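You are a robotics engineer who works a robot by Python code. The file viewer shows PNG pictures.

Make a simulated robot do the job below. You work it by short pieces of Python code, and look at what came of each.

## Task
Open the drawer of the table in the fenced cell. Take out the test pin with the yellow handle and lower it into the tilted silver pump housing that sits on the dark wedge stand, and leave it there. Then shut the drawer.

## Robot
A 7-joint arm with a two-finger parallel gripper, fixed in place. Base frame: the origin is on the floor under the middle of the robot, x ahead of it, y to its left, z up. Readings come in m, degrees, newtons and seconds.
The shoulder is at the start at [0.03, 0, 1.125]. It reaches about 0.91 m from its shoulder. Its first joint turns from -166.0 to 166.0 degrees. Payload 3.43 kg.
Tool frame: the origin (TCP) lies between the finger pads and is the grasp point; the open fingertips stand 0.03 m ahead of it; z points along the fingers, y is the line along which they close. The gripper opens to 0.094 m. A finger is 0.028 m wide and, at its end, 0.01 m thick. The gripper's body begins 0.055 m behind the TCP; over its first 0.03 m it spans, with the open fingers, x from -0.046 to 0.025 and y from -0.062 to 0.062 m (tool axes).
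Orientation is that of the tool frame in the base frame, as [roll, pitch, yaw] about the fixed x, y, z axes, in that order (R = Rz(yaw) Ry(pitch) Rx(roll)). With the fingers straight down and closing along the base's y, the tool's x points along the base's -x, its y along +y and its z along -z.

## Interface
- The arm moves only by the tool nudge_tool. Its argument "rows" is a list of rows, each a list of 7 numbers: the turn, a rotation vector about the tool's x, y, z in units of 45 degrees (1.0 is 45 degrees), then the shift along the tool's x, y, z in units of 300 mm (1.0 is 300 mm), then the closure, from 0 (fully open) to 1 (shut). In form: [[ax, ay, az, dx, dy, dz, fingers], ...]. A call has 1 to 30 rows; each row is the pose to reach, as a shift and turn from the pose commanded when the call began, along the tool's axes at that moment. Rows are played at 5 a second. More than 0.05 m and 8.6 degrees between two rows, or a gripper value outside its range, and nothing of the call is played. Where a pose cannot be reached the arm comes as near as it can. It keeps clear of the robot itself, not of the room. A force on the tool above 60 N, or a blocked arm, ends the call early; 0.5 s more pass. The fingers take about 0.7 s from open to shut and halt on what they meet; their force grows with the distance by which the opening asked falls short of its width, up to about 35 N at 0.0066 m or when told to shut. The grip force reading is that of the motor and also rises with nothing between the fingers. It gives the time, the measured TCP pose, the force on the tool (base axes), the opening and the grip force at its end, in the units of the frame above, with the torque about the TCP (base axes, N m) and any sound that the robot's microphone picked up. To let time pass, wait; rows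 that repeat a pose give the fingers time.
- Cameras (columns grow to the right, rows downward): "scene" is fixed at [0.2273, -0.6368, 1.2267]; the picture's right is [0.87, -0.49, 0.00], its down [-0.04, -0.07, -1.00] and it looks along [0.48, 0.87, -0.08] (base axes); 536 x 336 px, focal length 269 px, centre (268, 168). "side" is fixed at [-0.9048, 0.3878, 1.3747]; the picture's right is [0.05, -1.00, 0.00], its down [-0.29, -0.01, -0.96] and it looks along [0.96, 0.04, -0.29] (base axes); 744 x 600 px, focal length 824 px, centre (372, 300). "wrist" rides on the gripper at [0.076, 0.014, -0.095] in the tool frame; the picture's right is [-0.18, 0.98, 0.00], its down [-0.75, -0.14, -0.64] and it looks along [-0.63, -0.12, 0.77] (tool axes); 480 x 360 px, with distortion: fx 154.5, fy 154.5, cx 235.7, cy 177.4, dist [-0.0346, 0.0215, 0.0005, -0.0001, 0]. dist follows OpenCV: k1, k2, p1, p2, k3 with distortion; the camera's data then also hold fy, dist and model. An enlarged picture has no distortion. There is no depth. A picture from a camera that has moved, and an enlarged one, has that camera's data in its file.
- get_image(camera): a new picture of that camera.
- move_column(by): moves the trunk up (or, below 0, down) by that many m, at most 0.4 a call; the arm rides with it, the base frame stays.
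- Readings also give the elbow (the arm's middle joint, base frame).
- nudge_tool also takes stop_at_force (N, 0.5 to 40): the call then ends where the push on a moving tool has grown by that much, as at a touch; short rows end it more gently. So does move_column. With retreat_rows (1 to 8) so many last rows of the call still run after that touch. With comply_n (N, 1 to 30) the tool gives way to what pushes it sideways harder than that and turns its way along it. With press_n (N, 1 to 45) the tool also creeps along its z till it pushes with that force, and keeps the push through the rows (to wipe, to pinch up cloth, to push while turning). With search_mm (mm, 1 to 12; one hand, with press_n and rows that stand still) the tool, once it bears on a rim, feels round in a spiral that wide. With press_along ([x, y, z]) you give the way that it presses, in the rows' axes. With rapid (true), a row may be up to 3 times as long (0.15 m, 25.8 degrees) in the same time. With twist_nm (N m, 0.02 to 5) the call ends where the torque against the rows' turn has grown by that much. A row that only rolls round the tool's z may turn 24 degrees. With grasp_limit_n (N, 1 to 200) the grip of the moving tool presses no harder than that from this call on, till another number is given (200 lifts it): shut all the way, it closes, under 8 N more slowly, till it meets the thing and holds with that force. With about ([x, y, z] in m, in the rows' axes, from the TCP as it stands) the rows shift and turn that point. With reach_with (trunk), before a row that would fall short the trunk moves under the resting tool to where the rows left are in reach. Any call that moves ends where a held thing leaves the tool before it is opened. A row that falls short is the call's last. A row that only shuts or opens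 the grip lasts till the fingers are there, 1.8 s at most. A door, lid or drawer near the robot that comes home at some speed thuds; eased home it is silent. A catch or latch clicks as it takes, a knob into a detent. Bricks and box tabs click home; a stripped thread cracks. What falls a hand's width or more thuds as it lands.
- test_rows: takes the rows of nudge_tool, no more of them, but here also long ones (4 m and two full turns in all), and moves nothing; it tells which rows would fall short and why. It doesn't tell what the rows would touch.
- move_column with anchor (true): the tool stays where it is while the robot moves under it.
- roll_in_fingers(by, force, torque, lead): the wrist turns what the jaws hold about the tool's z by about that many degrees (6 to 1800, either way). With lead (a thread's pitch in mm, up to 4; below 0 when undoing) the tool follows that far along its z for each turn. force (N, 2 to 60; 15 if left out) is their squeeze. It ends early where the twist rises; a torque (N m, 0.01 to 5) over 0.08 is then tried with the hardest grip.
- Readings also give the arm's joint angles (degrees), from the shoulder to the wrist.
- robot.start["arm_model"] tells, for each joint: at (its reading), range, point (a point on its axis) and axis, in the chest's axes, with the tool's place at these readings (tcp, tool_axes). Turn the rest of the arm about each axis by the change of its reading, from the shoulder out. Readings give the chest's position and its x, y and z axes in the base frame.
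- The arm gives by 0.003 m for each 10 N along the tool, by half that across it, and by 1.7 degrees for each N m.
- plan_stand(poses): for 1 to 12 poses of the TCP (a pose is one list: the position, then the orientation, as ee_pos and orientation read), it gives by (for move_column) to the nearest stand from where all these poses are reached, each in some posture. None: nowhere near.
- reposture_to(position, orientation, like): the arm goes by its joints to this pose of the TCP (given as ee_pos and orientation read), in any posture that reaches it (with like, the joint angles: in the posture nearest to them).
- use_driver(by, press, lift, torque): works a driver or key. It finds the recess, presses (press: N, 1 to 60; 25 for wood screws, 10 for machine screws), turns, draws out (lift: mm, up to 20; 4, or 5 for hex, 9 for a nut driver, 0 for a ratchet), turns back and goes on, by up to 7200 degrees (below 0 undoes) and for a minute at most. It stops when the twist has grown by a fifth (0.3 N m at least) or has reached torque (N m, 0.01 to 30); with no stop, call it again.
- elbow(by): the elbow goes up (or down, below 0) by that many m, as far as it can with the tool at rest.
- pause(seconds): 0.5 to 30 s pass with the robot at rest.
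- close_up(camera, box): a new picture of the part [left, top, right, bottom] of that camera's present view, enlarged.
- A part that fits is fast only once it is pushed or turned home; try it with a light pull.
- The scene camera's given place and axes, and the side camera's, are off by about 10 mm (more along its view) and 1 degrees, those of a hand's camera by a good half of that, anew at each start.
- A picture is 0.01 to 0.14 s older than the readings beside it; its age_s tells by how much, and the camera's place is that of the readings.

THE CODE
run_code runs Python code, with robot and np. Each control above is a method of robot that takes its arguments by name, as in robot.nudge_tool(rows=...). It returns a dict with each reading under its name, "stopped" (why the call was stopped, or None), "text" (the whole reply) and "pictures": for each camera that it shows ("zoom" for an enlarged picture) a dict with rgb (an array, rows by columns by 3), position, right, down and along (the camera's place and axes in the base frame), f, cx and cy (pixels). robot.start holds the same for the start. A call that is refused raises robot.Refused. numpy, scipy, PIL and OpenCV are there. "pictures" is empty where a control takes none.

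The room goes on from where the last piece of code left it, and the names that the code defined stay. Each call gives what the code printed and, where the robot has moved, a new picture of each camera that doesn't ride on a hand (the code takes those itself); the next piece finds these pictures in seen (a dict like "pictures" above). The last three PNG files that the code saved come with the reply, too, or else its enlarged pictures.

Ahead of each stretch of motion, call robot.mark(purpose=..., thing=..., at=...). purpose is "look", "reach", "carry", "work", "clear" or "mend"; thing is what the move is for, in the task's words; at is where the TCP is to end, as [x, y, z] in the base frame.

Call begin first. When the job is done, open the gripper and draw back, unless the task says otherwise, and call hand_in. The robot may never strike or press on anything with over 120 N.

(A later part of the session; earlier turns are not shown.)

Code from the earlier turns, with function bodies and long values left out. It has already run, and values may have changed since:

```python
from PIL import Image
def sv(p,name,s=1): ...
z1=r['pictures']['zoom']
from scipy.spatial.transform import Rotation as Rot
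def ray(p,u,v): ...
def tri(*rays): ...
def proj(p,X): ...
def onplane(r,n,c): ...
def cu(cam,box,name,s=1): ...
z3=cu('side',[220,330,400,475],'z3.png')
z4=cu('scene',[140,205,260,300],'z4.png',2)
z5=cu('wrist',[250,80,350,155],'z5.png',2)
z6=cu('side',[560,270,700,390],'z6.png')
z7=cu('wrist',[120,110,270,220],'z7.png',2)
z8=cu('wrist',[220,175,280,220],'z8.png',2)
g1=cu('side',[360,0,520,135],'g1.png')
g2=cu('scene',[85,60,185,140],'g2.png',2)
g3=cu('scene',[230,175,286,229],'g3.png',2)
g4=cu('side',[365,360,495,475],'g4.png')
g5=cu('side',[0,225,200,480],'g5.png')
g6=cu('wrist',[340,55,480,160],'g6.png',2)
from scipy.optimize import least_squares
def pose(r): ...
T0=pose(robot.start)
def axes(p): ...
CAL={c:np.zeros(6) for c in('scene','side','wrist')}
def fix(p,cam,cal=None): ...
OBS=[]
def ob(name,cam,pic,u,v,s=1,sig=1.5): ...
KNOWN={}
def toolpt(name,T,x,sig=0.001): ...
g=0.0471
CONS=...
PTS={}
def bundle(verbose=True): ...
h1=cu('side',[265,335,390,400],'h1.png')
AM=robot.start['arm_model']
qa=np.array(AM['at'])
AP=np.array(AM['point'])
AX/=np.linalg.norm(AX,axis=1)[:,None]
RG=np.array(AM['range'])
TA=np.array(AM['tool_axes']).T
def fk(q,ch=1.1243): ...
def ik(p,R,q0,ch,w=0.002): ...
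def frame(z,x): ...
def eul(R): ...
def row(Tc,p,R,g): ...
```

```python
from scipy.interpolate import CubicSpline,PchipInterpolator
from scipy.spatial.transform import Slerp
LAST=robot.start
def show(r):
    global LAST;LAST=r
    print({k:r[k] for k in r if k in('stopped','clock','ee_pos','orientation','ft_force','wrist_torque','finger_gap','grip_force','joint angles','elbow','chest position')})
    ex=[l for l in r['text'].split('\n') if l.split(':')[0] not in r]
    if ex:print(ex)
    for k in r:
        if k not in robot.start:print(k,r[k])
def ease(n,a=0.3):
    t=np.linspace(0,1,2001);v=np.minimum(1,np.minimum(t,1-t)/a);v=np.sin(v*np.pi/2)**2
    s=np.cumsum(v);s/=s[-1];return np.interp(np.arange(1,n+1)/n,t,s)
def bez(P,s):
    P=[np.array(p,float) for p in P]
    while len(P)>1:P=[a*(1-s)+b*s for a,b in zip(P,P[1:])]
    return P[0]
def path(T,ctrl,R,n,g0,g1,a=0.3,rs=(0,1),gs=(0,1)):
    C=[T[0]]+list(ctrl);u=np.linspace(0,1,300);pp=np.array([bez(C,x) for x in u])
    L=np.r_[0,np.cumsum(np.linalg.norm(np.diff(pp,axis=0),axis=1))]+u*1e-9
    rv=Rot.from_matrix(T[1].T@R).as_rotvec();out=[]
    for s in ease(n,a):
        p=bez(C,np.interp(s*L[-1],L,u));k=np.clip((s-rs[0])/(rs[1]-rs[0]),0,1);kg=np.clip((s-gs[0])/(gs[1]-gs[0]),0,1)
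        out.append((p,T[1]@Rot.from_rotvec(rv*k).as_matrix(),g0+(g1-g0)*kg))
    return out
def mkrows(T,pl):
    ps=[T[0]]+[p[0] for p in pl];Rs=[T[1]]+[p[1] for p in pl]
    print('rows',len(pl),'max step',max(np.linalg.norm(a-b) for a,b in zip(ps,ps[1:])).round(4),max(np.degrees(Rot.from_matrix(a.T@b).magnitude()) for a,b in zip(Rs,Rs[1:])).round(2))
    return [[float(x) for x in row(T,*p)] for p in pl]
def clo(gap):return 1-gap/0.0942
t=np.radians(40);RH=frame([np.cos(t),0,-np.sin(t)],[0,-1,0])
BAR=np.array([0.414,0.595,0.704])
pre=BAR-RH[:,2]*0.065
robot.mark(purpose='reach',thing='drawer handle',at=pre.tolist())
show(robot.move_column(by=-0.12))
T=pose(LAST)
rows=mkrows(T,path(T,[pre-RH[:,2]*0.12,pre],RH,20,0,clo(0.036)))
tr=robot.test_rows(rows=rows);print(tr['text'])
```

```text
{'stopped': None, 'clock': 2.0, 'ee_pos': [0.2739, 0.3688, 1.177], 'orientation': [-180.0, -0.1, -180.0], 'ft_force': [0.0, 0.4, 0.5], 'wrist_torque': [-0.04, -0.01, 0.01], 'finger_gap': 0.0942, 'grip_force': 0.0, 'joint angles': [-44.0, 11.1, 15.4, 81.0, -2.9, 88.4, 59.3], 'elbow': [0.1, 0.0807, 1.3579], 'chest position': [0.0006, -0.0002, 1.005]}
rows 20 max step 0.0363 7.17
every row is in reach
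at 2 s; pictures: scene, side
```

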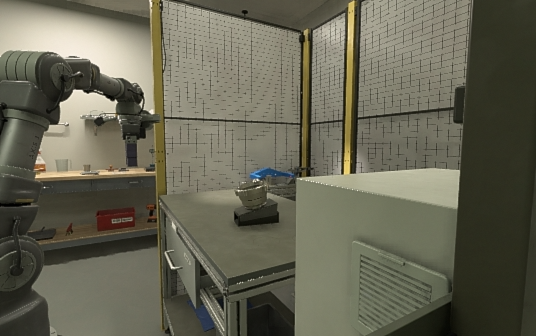

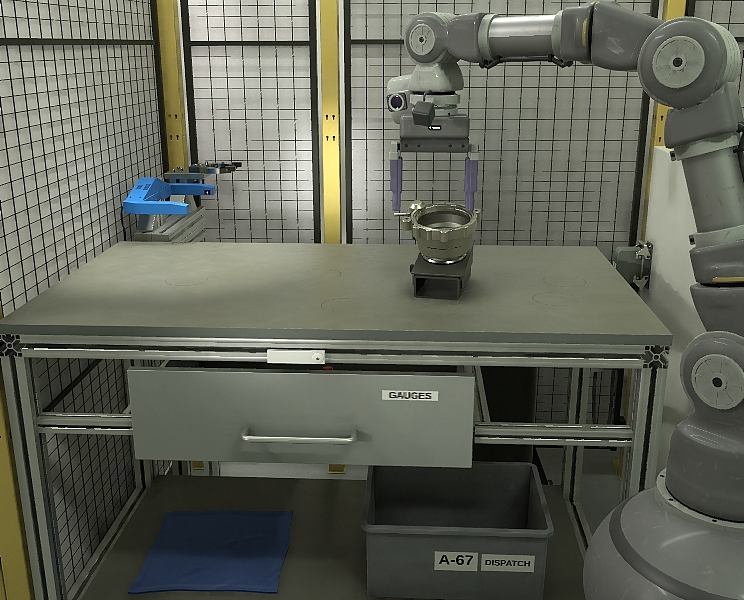

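```python
T1=pose(LAST)
def cuat(cam,X,half,name,s=None,p=None):
    if p is None:p=robot.get_image(camera=cam)['pictures'][cam]
    u,v=proj(fix(p,cam),X);H,W=p['rgb'].shape[:2];hv=half*H/W
    u=np.clip(u,half,W-half);v=np.clip(v,hv,H-hv)
    return cu(cam,[float(u-half),float(v-hv),float(u+half),float(v+hv)],name,s or (1 if cam=='side' else 2))
w1=robot.get_image(camera='wrist')['pictures']['wrist']
a1=cuat('wrist',[0.66,0.35,0.97],45,'a1.png',p=w1)
a2=cuat('wrist',[0.44,0.53,0.76],80,'a2.png',p=w1)
a3=cuat('side',T1[0],62,'a3.png');a4=cuat('scene',T1[0],45,'a4.png')
show(robot.nudge_tool(rows=rows))
T2=pose(LAST)
w2=robot.get_image(camera='wrist')['pictures']['wrist'];sv(w2,'w2.png',2)
b1=cuat('scene',BAR,45,'b1.png');b2=cuat('side',BAR,80,'b2.png')
```

```text
{'stopped': None, 'clock': 6.5, 'ee_pos': [0.363, 0.5965, 0.7479], 'orientation': [-129.9, -0.2, -89.9], 'ft_force': [0.2, 0.3, 0.2], 'wrist_torque': [0.0, 0.0, -0.04], 'finger_gap': 0.035, 'grip_force': 0.0, 'joint angles': [-71.5, 71.1, 3.9, 63.6, -71.4, 54.7, 31.7], 'elbow': [0.1425, 0.339, 1.0848], 'chest position': [0.0006, -0.0, 1.0052]}
joints allow a turn about the tool's z of [200.0, -200.0]
at 7 s; pictures: scene, side, w2.png, b1.png, b2.png
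```

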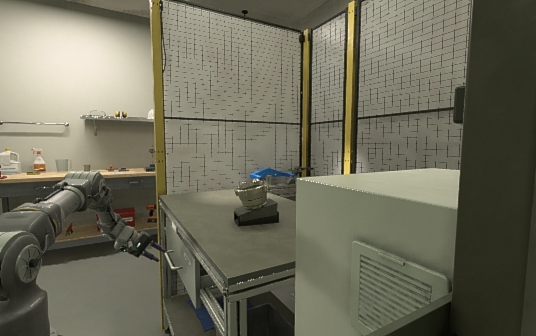

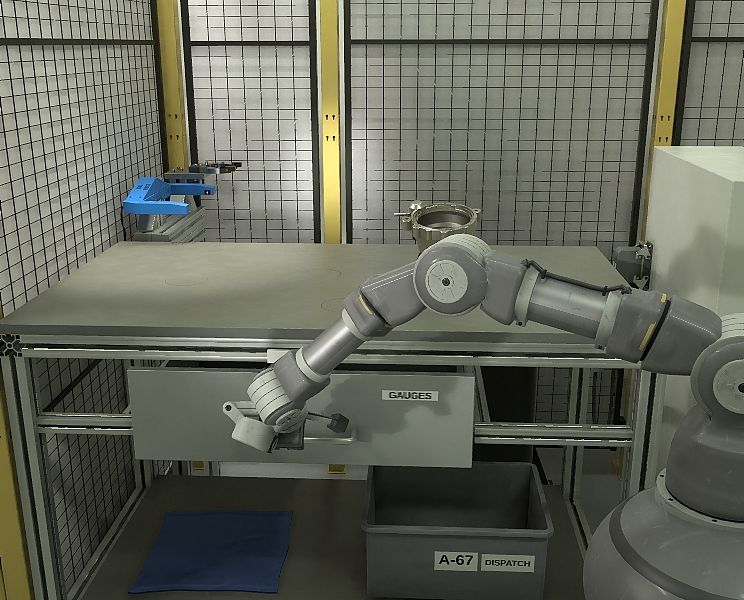

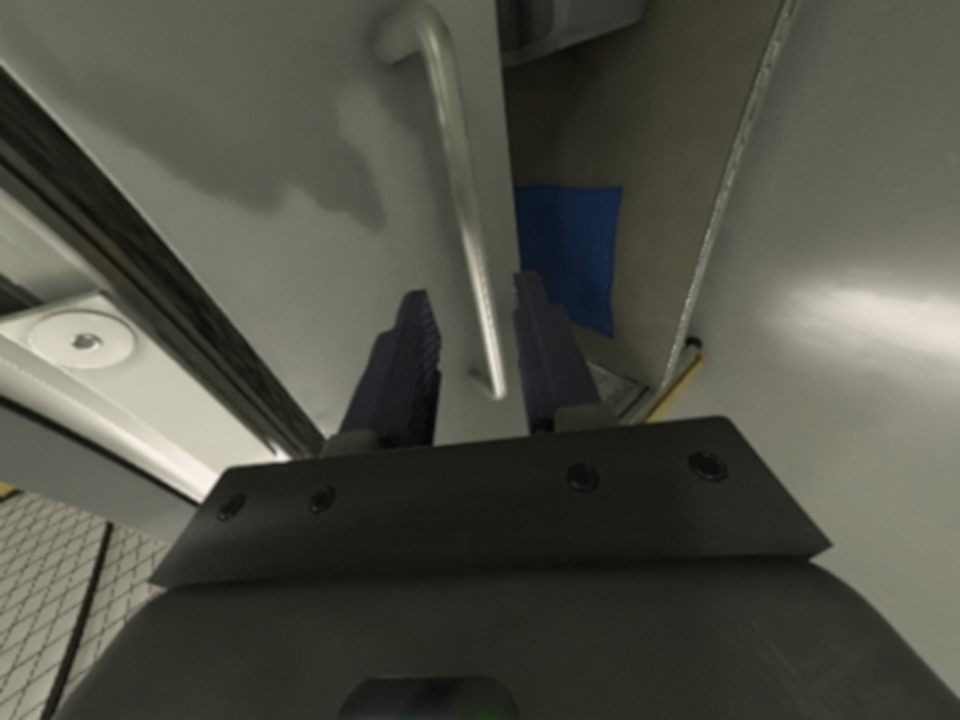

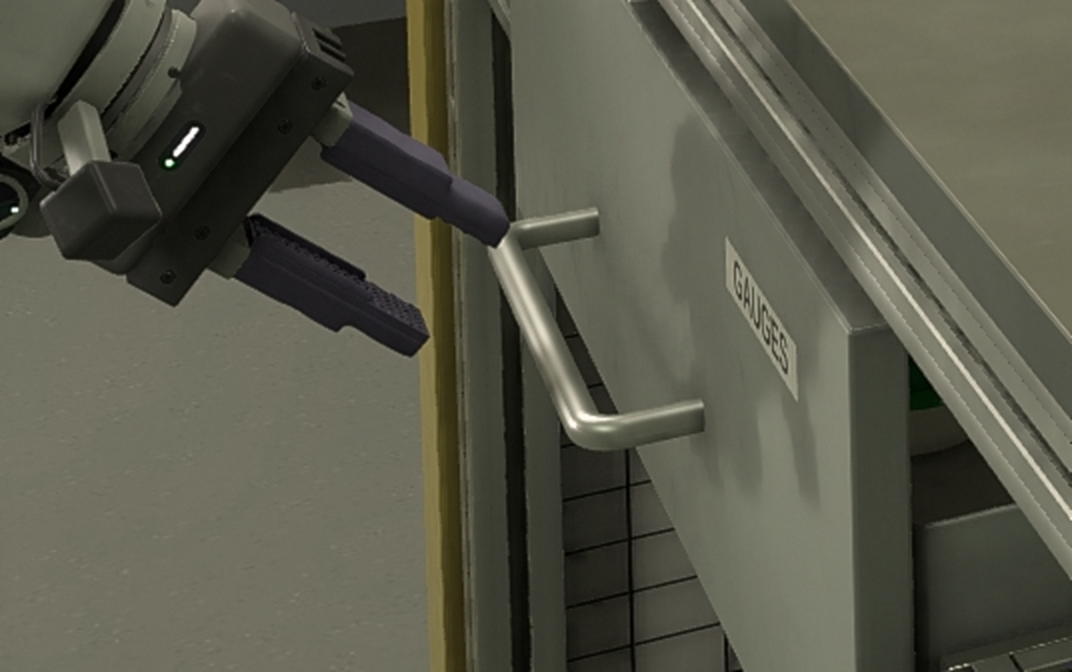

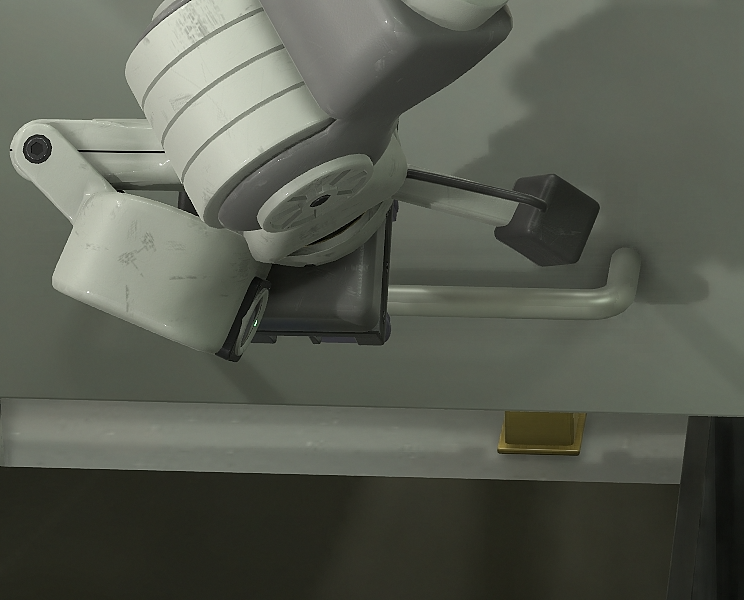

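```python
for n in ['screw','hRb','hLb','hRc','hLc']:print(n,proj(fix(w2,'wrist'),PTS[n])*2)
for s in (1,-1):print(proj(fix(b1,'scene'),T2[0]+T2[1]@[0.014,s*0.0175,0.03])*2)
b3=cu('wrist',[205,160,285,220],'b3.png',2)
b4=cu('wrist',[0,135,90,203],'b4.png',2)
sv(a2,'a2.png',2)
```

```text
screw [ 77.1829 351.3857]
hRb [378.8655  53.3843]
hLb [466.5328 377.7268]
hRc [425.4388  24.3413]
hLc [497.2014 400.8016]
[427.0221 341.6405]
[490.1394 257.975 ]
at 7 s; pictures: b3.png, b4.png, a2.png
```

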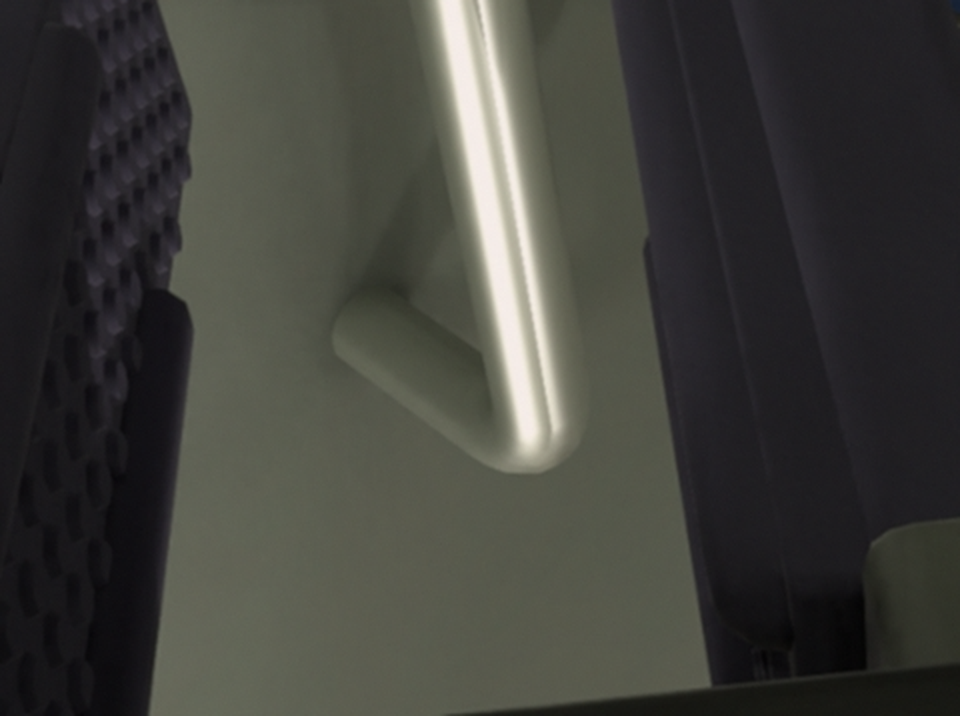

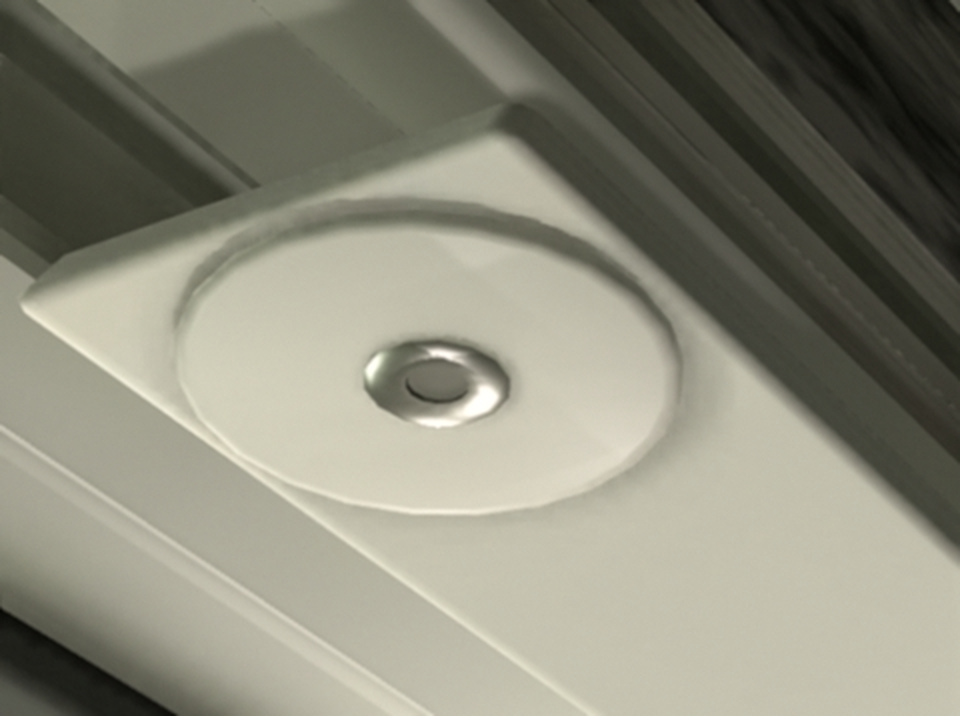

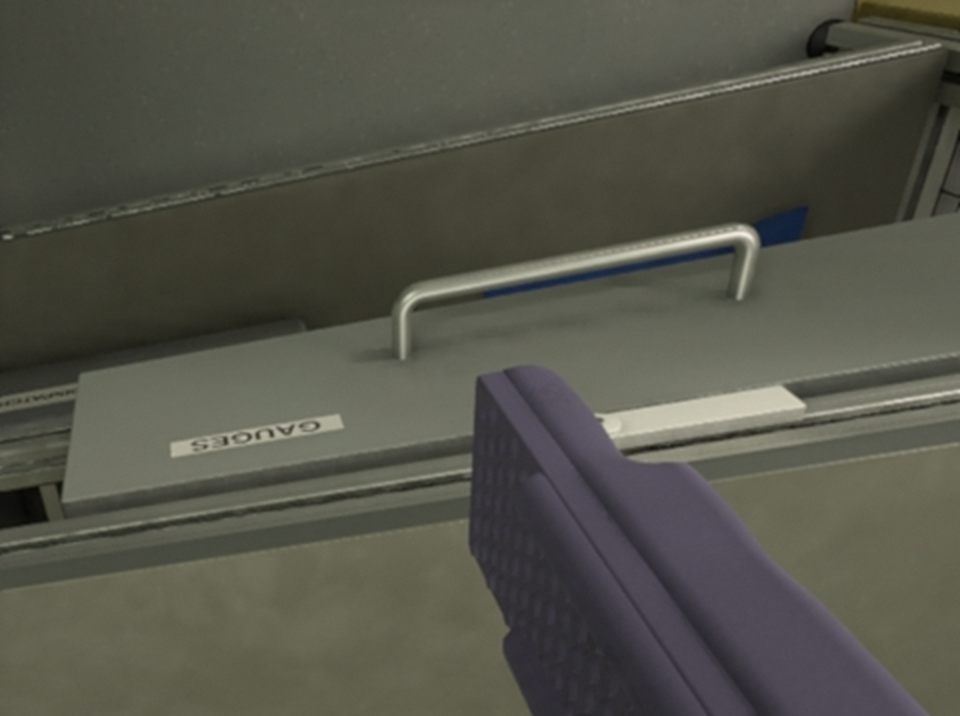

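View /workdir/runs/start0/a1.png

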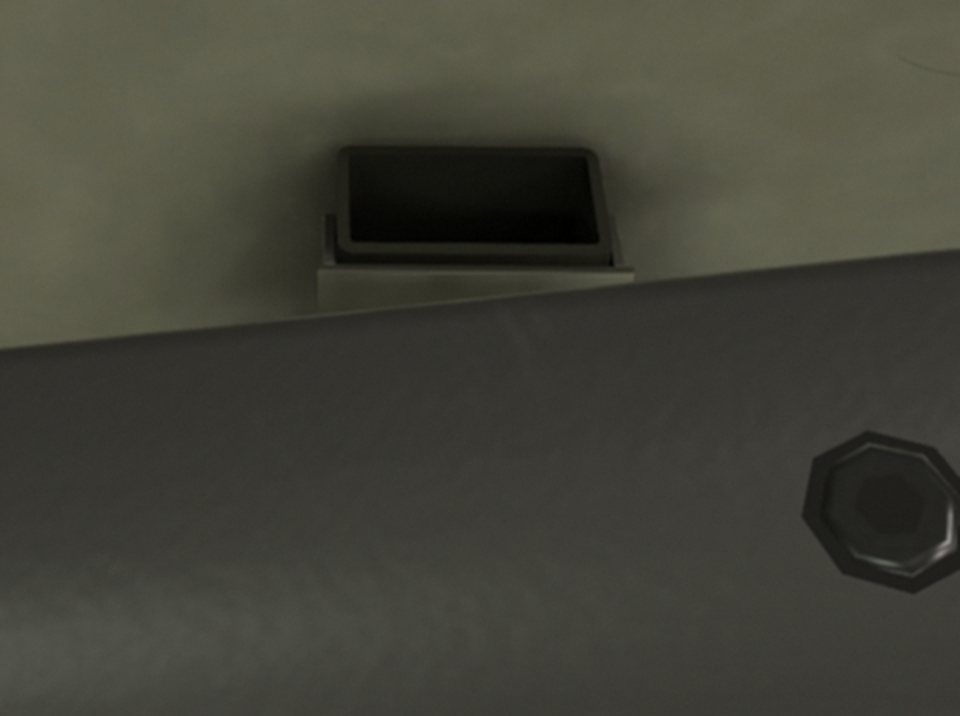

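```python
VO={}
def vkey(p):return tuple(np.round(p['position'],4))
def fix(p,cam,cal=None,vo=None):
    c=(cal or CAL)[cam]
    if cam=='wrist':c=c+(VO if vo is None else vo).get(vkey(p),0)
    M=axes(p);q=dict(p)
    M2=M@Rot.from_rotvec(c[:3]).as_matrix()
    q['position']=np.array(p['position'])+M@c[3:];q['right'],q['down'],q['along']=M2.T
    return q
def bundle(verbose=True):
    names=sorted({o[0] for o in OBS});cams=['scene','side','wrist'];views=sorted({vkey(o[2]) for o in OBS if o[1]=='wrist'})
    x0=[CAL[c] for c in cams]
    for n in names:
        if n in KNOWN:x0.append(KNOWN[n][0])
        elif n in PTS:x0.append(PTS[n])
        else:x0.append(tri(*[ray(fix(o[2],o[1]),o[3],o[4]) for o in OBS if o[0]==n])[0])
    x0=np.concatenate(x0+[VO.get(v,np.zeros(6)) for v in views]);k0=18+3*len(names)
    def un(x):return {c:x[6*i:6*i+6] for i,c in enumerate(cams)},{n:x[18+3*i:21+3*i] for i,n in enumerate(names)},{v:x[k0+6*i:k0+6*i+6] for i,v in enumerate(views)}
    def f(x):
        cal,X,vo=un(x);r=[];cache={}
        for n,c,p,u,v,s in OBS:
            key=(c,vkey(p),p['cx'],p['cy'],n in KNOWN)
            if key not in cache:cache[key]=fix(p,c,cal,{} if n in KNOWN else vo)
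            r.append((proj(cache[key],X[n])-[u,v])/s)
        for c in cams:
            k=0.6 if c=='wrist' else 1
            r.append(cal[c]/(k*np.array([.012,.012,.012,.007,.007,.014])))
        for v in views:r.append(vo[v]/np.array([.0015]*3+[.0006]*3))
        for n in names:
            if n in KNOWN:r.append((X[n]-KNOWN[n][0])/KNOWN[n][1])
        for c in CONS:r.append(np.atleast_1d(c(X)))
        return np.concatenate(r)
    s=least_squares(f,x0,x_scale=0.01,loss='soft_l1',f_scale=2,max_nfev=30)
    cal,X,vo=un(s.x);CAL.update(cal);PTS.update(X);VO.update(vo)
    C=np.sqrt(np.diag(np.linalg.pinv(s.jac.T@s.jac)));cs,Xs,_=un(C)
    for c in cams:print(c,np.degrees(cal[c][:3]),cal[c][3:]*1000,'+-',np.degrees(cs[c][:3]).round(2),(cs[c][3:]*1000).round(1))
    if verbose:
        for v in views:print(np.array(v),np.degrees(vo[v][:3]).round(2),(vo[v][3:]*1000).round(1))
        for n in names:print(n,X[n],(Xs[n]*1000).round(1),[ (o[1][:2],(s.fun[2*i:2*i+2]*o[5]).round(1).tolist()) for i,o in enumerate(OBS) if o[0]==n])
    print('cost',s.cost)
ob('screw','wrist',b4,437,383,2,2);ob('hLb','wrist',b3,370,322,2,3)
ob('hRb','wrist',w2,394,42,2,2)
ob('hRb','wrist',a2,402,356,2,1);ob('hLb','wrist',a2,737,296,2,1);ob('dTR','wrist',a2,62,502,2,1);ob('dBR','wrist',a2,79,373,2,1)
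ob('labTL','wrist',a2,344,428,2,1);ob('labBR','wrist',a2,171,443,2,1)
ob('wFR','wrist',a1,318,270,2,1.5);ob('wFL','wrist',a1,635,272,2,1.5)
toolpt('f2Ln',T2,[0.014,0.0175,0.03]);ob('f2Ln','scene',b1,429,338,2,1.5)
bundle()
```

```text
scene [-0.3405  0.2828 -0.0636] [2.8134 6.8548 3.8855] +- [0.13 0.21 0.14] [4.  2.5 2.8]
side [-0.526  -0.6672 -0.1246] [-0.704  -2.2513 -2.9756] +- [0.15 0.19 0.11] [4.1 3.6 2.9]
wrist [-0.061  -0.5223 -0.3163] [-0.0962 -0.8752  9.2091] +- [0.15 0.16 0.18] [0.9 0.8 1. ]
[0.1962 0.3832 1.3931] [-0.01 -0.04  0.  ] [-0.2  0.1 -0.1]
[0.1975 0.3825 1.2733] [ 0.02  0.01 -0.01] [-0.  -0.1 -0.1]
[0.2817 0.5186 0.7978] [-0.03 -0.02 -0.01] [-0.4  0.3  0.1]
dBL [0.4537 0.9129 0.6332] [2.1 2.2 1.7] [('si', [1.0, 0.5]), ('wr', [0.0, -0.1])]
dBR [0.4553 0.2849 0.6331] [1.5 1.1 1.6] [('si', [-0.6, -0.2]), ('wr', [-0.0, 0.2]), ('wr', [0.2, 0.1])]
dTL [0.4537 0.9127 0.8134] [2.1 2.1 1.2] [('si', [-0.1, -0.5]), ('sc', [-0.4, -0.1]), ('wr', [0.5, 0.2])]
dTR [0.4554 0.2851 0.8136] [1.5 1.  1.2] [('si', [0.2, 0.5]), ('sc', [0.2, 0.1]), ('wr', [-0.3, -0.2]), ('wr', [-0.4, 0.0])]
f0Lm [0.2733 0.4235 1.2676] [0.9 1.  0.8] [('sc', [-0.5, 0.2])]
f0Ln [0.2589 0.4168 1.2671] [0.8 0.7 0.7] [('si', [0.3, -0.5]), ('wr', [-0.1, -0.7])]
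f0Rf [0.2864 0.3215 1.2676] [0.9 0.9 0.9] [('wr', [2.2, -0.2])]
f0Rm [0.2721 0.3193 1.2673] [0.8 1.  0.8] [('sc', [0.4, -0.1])]
f0Rn [0.2588 0.3211 1.2675] [0.8 0.8 0.7] [('si', [-0.3, -0.5]), ('wr', [1.9, -1.6])]
f2Ln [0.3747 0.5821 0.7146] [0.9 1.  1. ] [('sc', [-0.0, -1.2])]
hLb [0.4536 0.6984 0.7   ] [1.5 1.7 1.3] [('si', [-0.5, 1.5]), ('sc', [0.0, 0.5]), ('wr', [-0.6, 0.6]), ('wr', [-0.8, 1.0]), ('wr', [0.1, -0.2])]
hLc [0.4149 0.6977 0.7012] [2.7 2.4 2.8] [('si', [-1.1, -1.1]), ('sc', [-0.2, 0.8]), ('wr', [-0.6, -0.1])]
hRb [0.4543 0.4992 0.6999] [1.4 1.2 1.4] [('si', [1.3, 2.1]), ('sc', [-0.1, -0.1]), ('wr', [-0.1, 0.3]), ('wr', [-2.8, 1.6]), ('wr', [-0.0, -0.4])]
hRc [0.4145 0.4993 0.7013] [2.5 2.  2.7] [('si', [0.7, -0.2]), ('sc', [0.2, 0.3]), ('wr', [0.6, -0.2])]
labBR [0.4539 0.3495 0.7663] [1.4 1.  1.3] [('si', [0.0, -0.2]), ('sc', [-0.2, 0.3]), ('wr', [0.2, 0.5]), ('wr', [-0.1, -0.3])]
labTL [0.4546 0.4495 0.7836] [1.3 1.1 1.3] [('si', [0.4, 0.1]), ('sc', [0.6, -0.4]), ('wr', [0.2, -1.1]), ('wr', [0.3, 0.3])]
screw [0.4389 0.5627 0.8488] [1.2 1.  1. ] [('si', [-0.1, -0.8]), ('sc', [-0.6, 0.9]), ('wr', [-0.0, 0.4]), ('wr', [0.0, 0.0])]
tabFR [ 0.452  -0.0484  0.8997] [2.2 1.4 1.4] [('si', [-0.2, 0.3]), ('sc', [-0.1, -0.0]), ('wr', [-0.3, 0.6])]
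wBR [0.7869 0.2718 0.9844] [1.9 1.9 1.5] [('si', [-0.0, -0.2]), ('sc', [-0.0, 0.1])]
wFL [0.6534 0.4024 0.9481] [1.4 1.4 1.2] [('si', [-0.0, 0.1]), ('sc', [0.0, -0.1]), ('wr', [-0.1, -0.1]), ('wr', [0.0, 0.1])]
wFR [0.634  0.3016 0.9486] [1.5 1.3 1.2] [('si', [-0.4, -0.4]), ('sc', [0.2, 0.1]), ('wr', [-0.3, -0.7]), ('wr', [-0.0, 0.2])]
cost 12.132737664279674
at 7 s; pictures: none, as the robot has not moved
```

```python
BAR=np.array([0.4125,0.597,0.7005])
G=BAR-RH[:,2]*0.012
robot.mark(purpose='reach',thing='drawer handle',at=G.tolist())
T=pose(LAST)
pl=path(T,[G-RH[:,2]*0.025,G],RH,6,clo(0.036),clo(0.036),a=0.4)+[(G,RH,1.0)]
show(robot.nudge_tool(rows=mkrows(T,pl)))
w3=robot.get_image(camera='wrist')['pictures']['wrist'];sv(w3,'w3.png',2)
b1=cuat('scene',BAR,45,'b1.png')
```

```text
rows 7 max step 0.0156 0.07
{'stopped': None, 'clock': 8.8, 'ee_pos': [0.407, 0.5958, 0.7086], 'orientation': [-129.9, 0.0, -89.8], 'ft_force': [2.5, -0.3, 5.5], 'wrist_torque': [-0.24, -0.05, 0.17], 'finger_gap': 0.012, 'grip_force': 35.0, 'joint angles': [-68.4, 78.1, 3.1, 55.4, -71.8, 51.9, 29.0], 'elbow': [0.1643, 0.3377, 1.0412], 'chest position': [0.0007, -0.0003, 1.0052]}
joints allow a turn about the tool's z of [150.0, -200.0]
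at 9 s; pictures: scene, side, w3.png, b1.png
```

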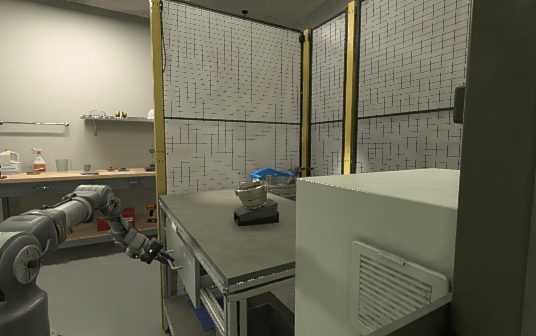

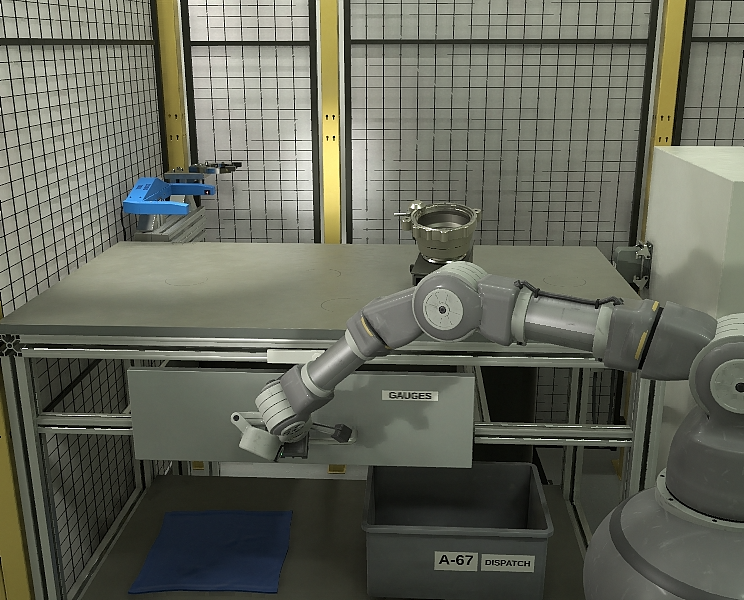

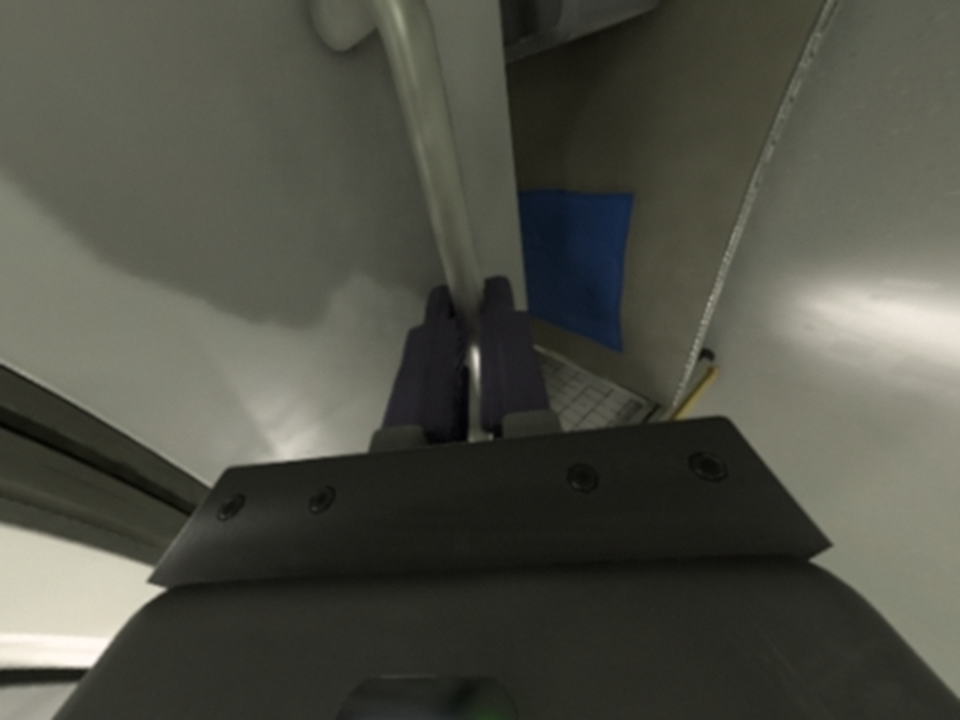

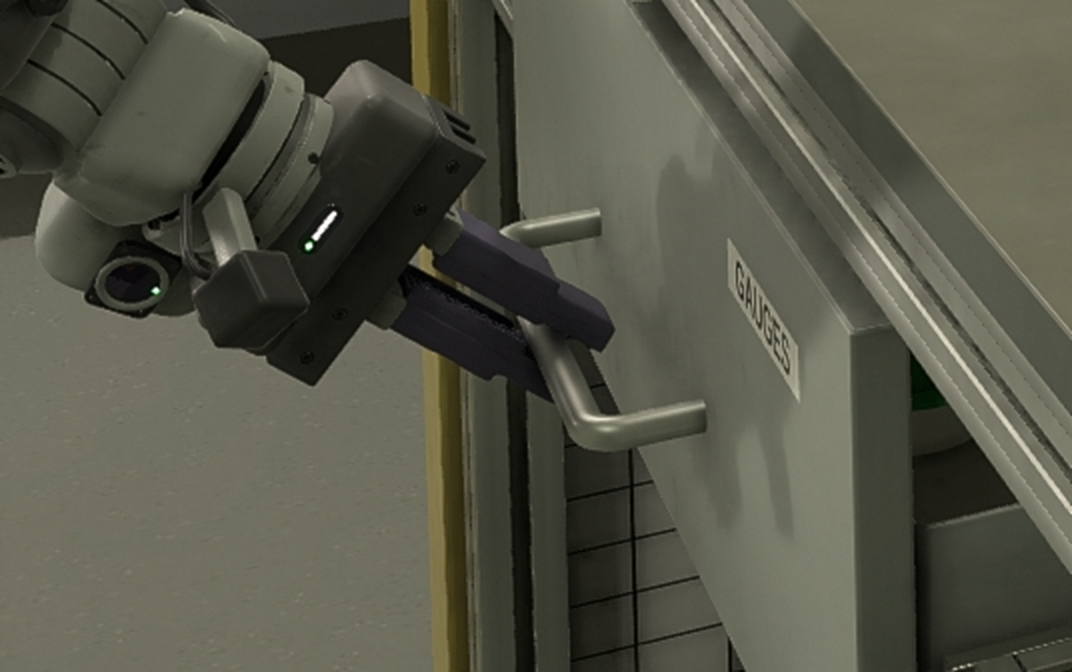

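```python
CMD=(np.array([0.4055,0.5957,0.707]),RH.copy())
GH0=CMD[0].copy()
def go(pl,**k):
    global CMD
    r=robot.nudge_tool(rows=mkrows(CMD,pl),**k);show(r)
    CMD=(np.array(pl[-1][0]),pl[-1][1].copy()) if r['stopped'] is None else pose(r)
    T=pose(r);print('meas-cmd',((T[0]-CMD[0])*1000).round(1),np.degrees(Rot.from_matrix(T[1]@CMD[1].T).as_rotvec()).round(2))
    return r
E=CMD[0]+[-0.22,0,0.0005]
robot.mark(purpose='work',thing='drawer',at=E.tolist())
r=go(path(CMD,[E],RH,18,1,1,a=0.35),comply_n=8)
w4=robot.get_image(camera='wrist')['pictures']['wrist'];sv(w4,'w4.png',2)
c1=cuat('scene',[0.33,0.55,0.75],55,'c1.png');c2=cuat('side',[0.35,0.6,0.76],200,'c2.png')
```

```text
rows 18 max step 0.0188 0.0
{'stopped': None, 'clock': 13.0, 'ee_pos': [0.1849, 0.5948, 0.7077], 'orientation': [-129.8, 0.0, -89.8], 'ft_force': [3.6, -0.7, 5.2], 'wrist_torque': [-0.16, -0.16, 0.19], 'finger_gap': 0.012, 'grip_force': 35.6, 'joint angles': [-87.3, 72.3, 4.9, 69.7, -67.4, 62.3, 45.8], 'elbow': [0.0442, 0.3557, 1.082], 'chest position': [0.0007, -0.0003, 1.0052]}
joints allow a turn about the tool's z of [190.0, -220.0]
meas-cmd [-0.6 -0.9  0.2] [ 0.  -0.2  0.2]
at 13 s; pictures: scene, side, w4.png, c1.png, c2.png
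```

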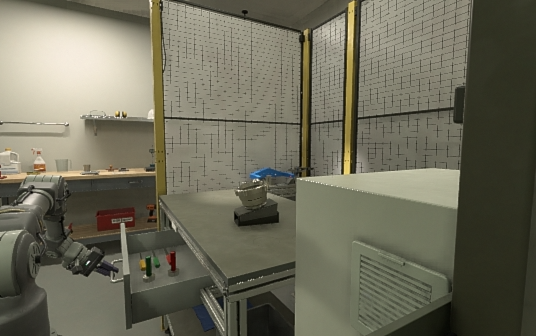

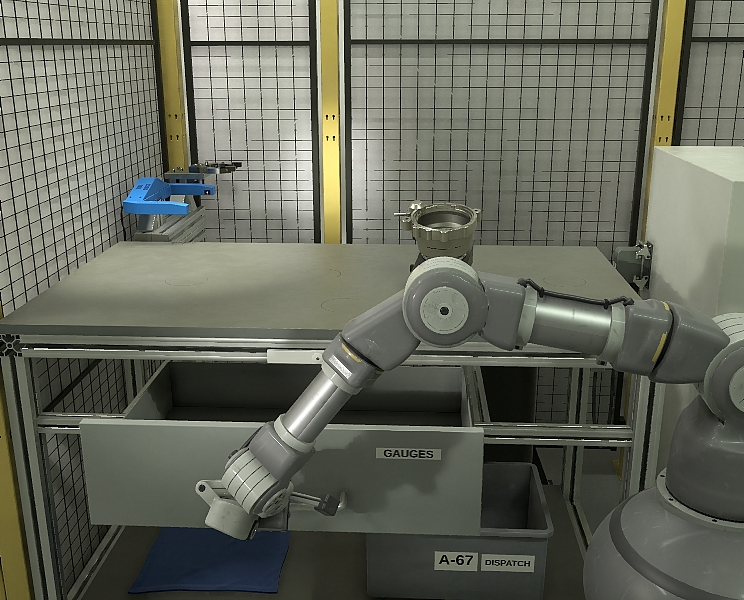

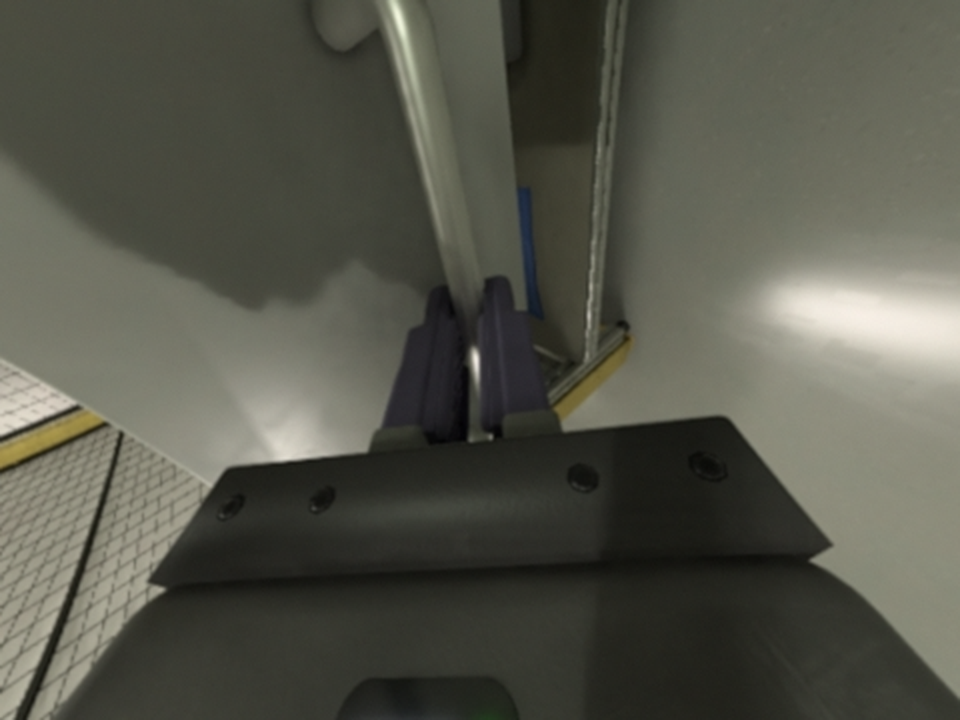

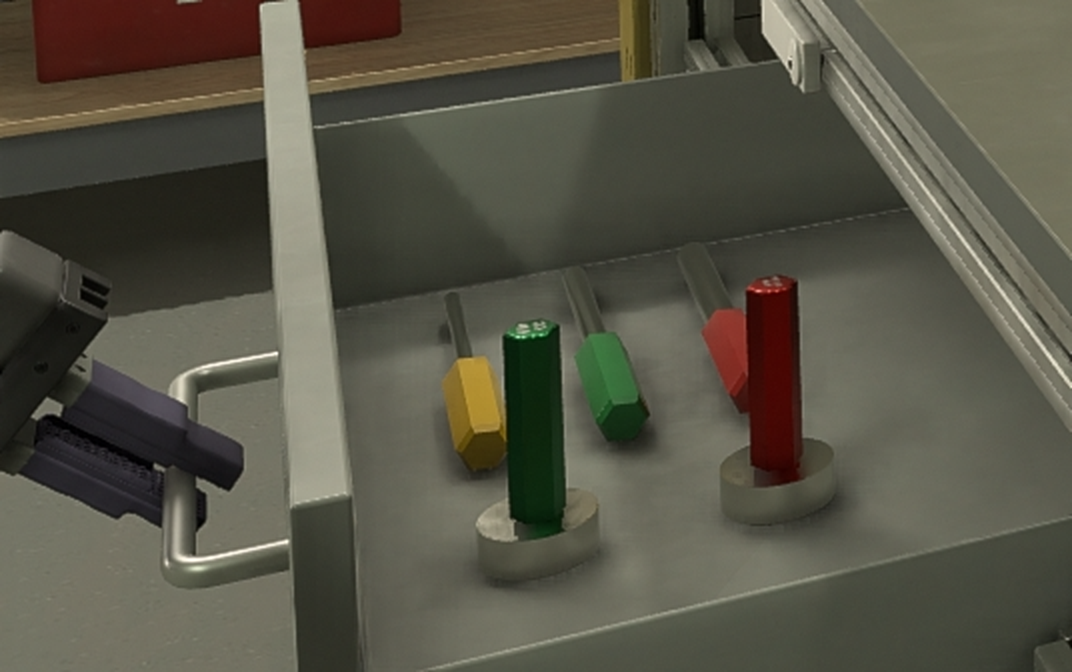

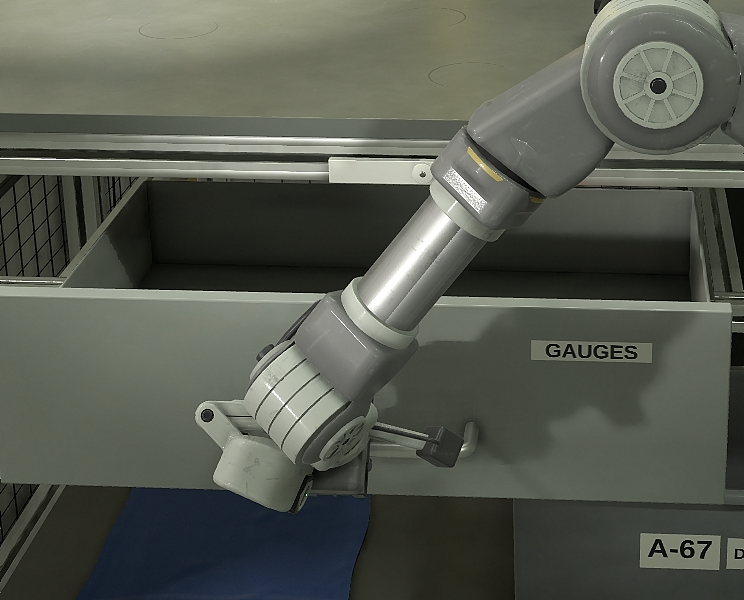

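```python
c3=cu('scene',[128,245,184,280],'c3.png',2)
print(c3['f'],c1['f'])
C1=fix(c1,'scene')
# far wall of drawer
for yw in (0.88,0.89,0.90):
    print(yw,onplane(ray(C1,340/2,308/2),[0,1,0],yw),onplane(ray(C1,905/2,210/2),[0,1,0],yw),onplane(ray(C1,315/2,127/2),[0,1,0],yw))
C2=fix(c2,'side')
for zz in (0.745,0.755,0.765):print(zz,onplane(ray(C2,146,179),[0,0,1],zz),onplane(ray(C2,62,286),[0,0,1],zz))
print(onplane(ray(C1,291/2,507/2),[0,0,1],0.8135),onplane(ray(C1,349/2,496/2),[0,0,1],0.8135),onplane(ray(C1,261/2,5/2),[0,0,1],0.8135),onplane(ray(C1,298/2,1/2),[0,0,1],0.8135))
```

```text
2575.8 1310.5
0.88 [0.2637 0.88   0.6543] [0.5557 0.88   0.6532] [0.2559 0.88   0.7536]
0.89 [0.2639 0.89   0.6506] [0.5579 0.89   0.6495] [0.2561 0.89   0.7505]
0.9 [0.2641 0.9    0.6469] [0.56   0.9    0.6457] [0.2562 0.9    0.7474]
0.745 [0.6706 0.9051 0.745 ] [0.394 0.904 0.745]
0.755 [0.6457 0.897  0.755 ] [0.3734 0.8959 0.755 ]
0.765 [0.6207 0.8888 0.765 ] [0.3529 0.8877 0.765 ]
[0.2346 0.2862 0.8135] [0.2511 0.2854 0.8135] [0.234  0.9121 0.8135] [0.2512 0.9108 0.8135]
at 13 s; pictures: c3.png
```

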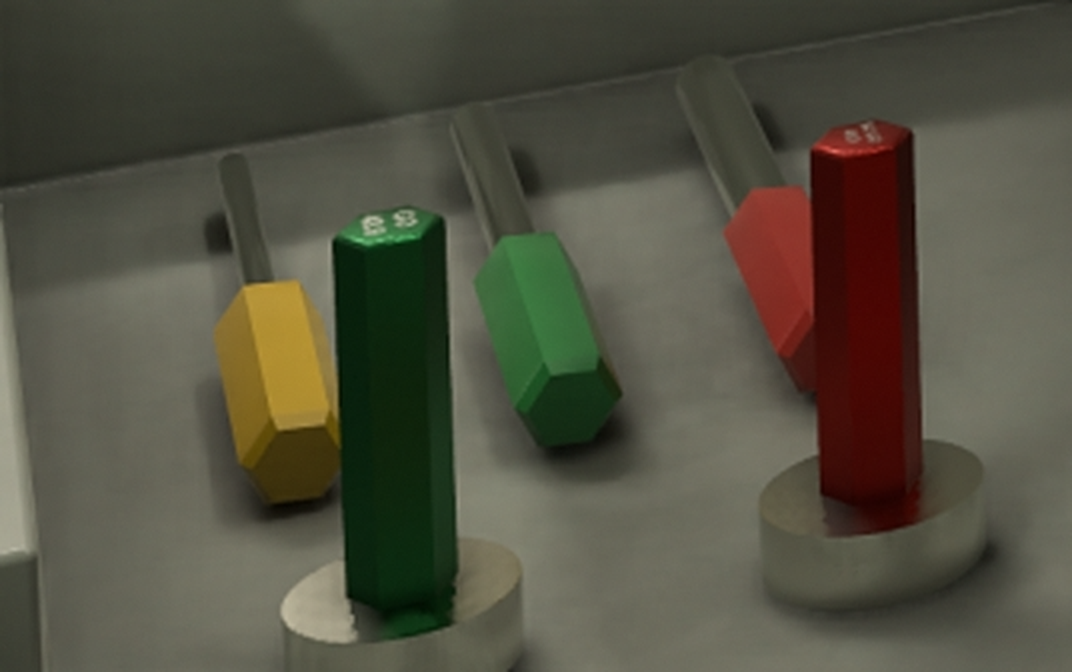

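```python
C3=fix(c3,'scene');zf=0.647
def at(C,u,v,z,s=2):return onplane(ray(C,u/s,v/s),[0,0,1],z)
print('yellow butt centre',at(C3,291,465,zf+.013),'top face butt',at(C3,276,416,zf+.026),at(C3,330,411,zf+.026),'top face front',at(C3,245,284,zf+.026),at(C3,299,280,zf+.026),'tip',at(C3,232,166,zf+.013))
print('green pin',at(C3,566,409,zf+.013),at(C3,527,234,zf+.026),at(C3,472,122,zf+.013))
print('red pin',at(C3,778,187,zf+.026),at(C3,706,83,zf+.013))
print('green gauge bottom front',at(C1,530,579,zf),'red',at(C1,770,524,zf))
for n,u,v,y in(('g',532,329,0.48),('r',772,285,0.555)):print(n,onplane(ray(C1,u/2,v/2),[0,1,0],y))
# red gauge top: side view with drawer shut
o,d=ray(fix(h1,'side'),375,299);print(tri((o+[-0.2205,0,0],d),ray(C3,862/2,135/2)))
k1=cu('side',[383,185,507,285],'k1.png')
im=Image.fromarray(z1['rgb']).crop((150,70,570,300)).resize((1260,690),Image.LANCZOS);im.save('k1.png')
im=Image.fromarray(g3['rgb']).crop((110,10,350,150)).resize((1200,700),Image.LANCZOS);im.save('k2.png')
im=Image.fromarray(z8['rgb']).crop((100,210,420,360)).resize((1280,600),Image.LANCZOS);im.save('k3.png')
```

```text
yellow butt centre [0.3137 0.6528 0.66  ] top face butt [0.3109 0.6517 0.673 ] [0.3222 0.6484 0.673 ] top face front [0.3103 0.7347 0.673 ] [0.3222 0.7307 0.673 ] tip [0.315  0.8504 0.66  ]
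green pin [0.3738 0.6526 0.66  ] [0.375  0.7326 0.673 ] [0.3746 0.8512 0.66  ]
red pin [0.4354 0.7323 0.673 ] [0.4348 0.8491 0.66  ]
green gauge bottom front [0.3233 0.5427 0.647 ] red [0.4214 0.5427 0.647 ]
g [0.3228 0.48   0.7809]
r [0.4273 0.555  0.7511]
(array([0.4297, 0.5694, 0.7465]), [8.582636985615365e-05, 8.582636985614205e-05])
at 13 s; pictures: k1.png, k2.png, k3.png
```

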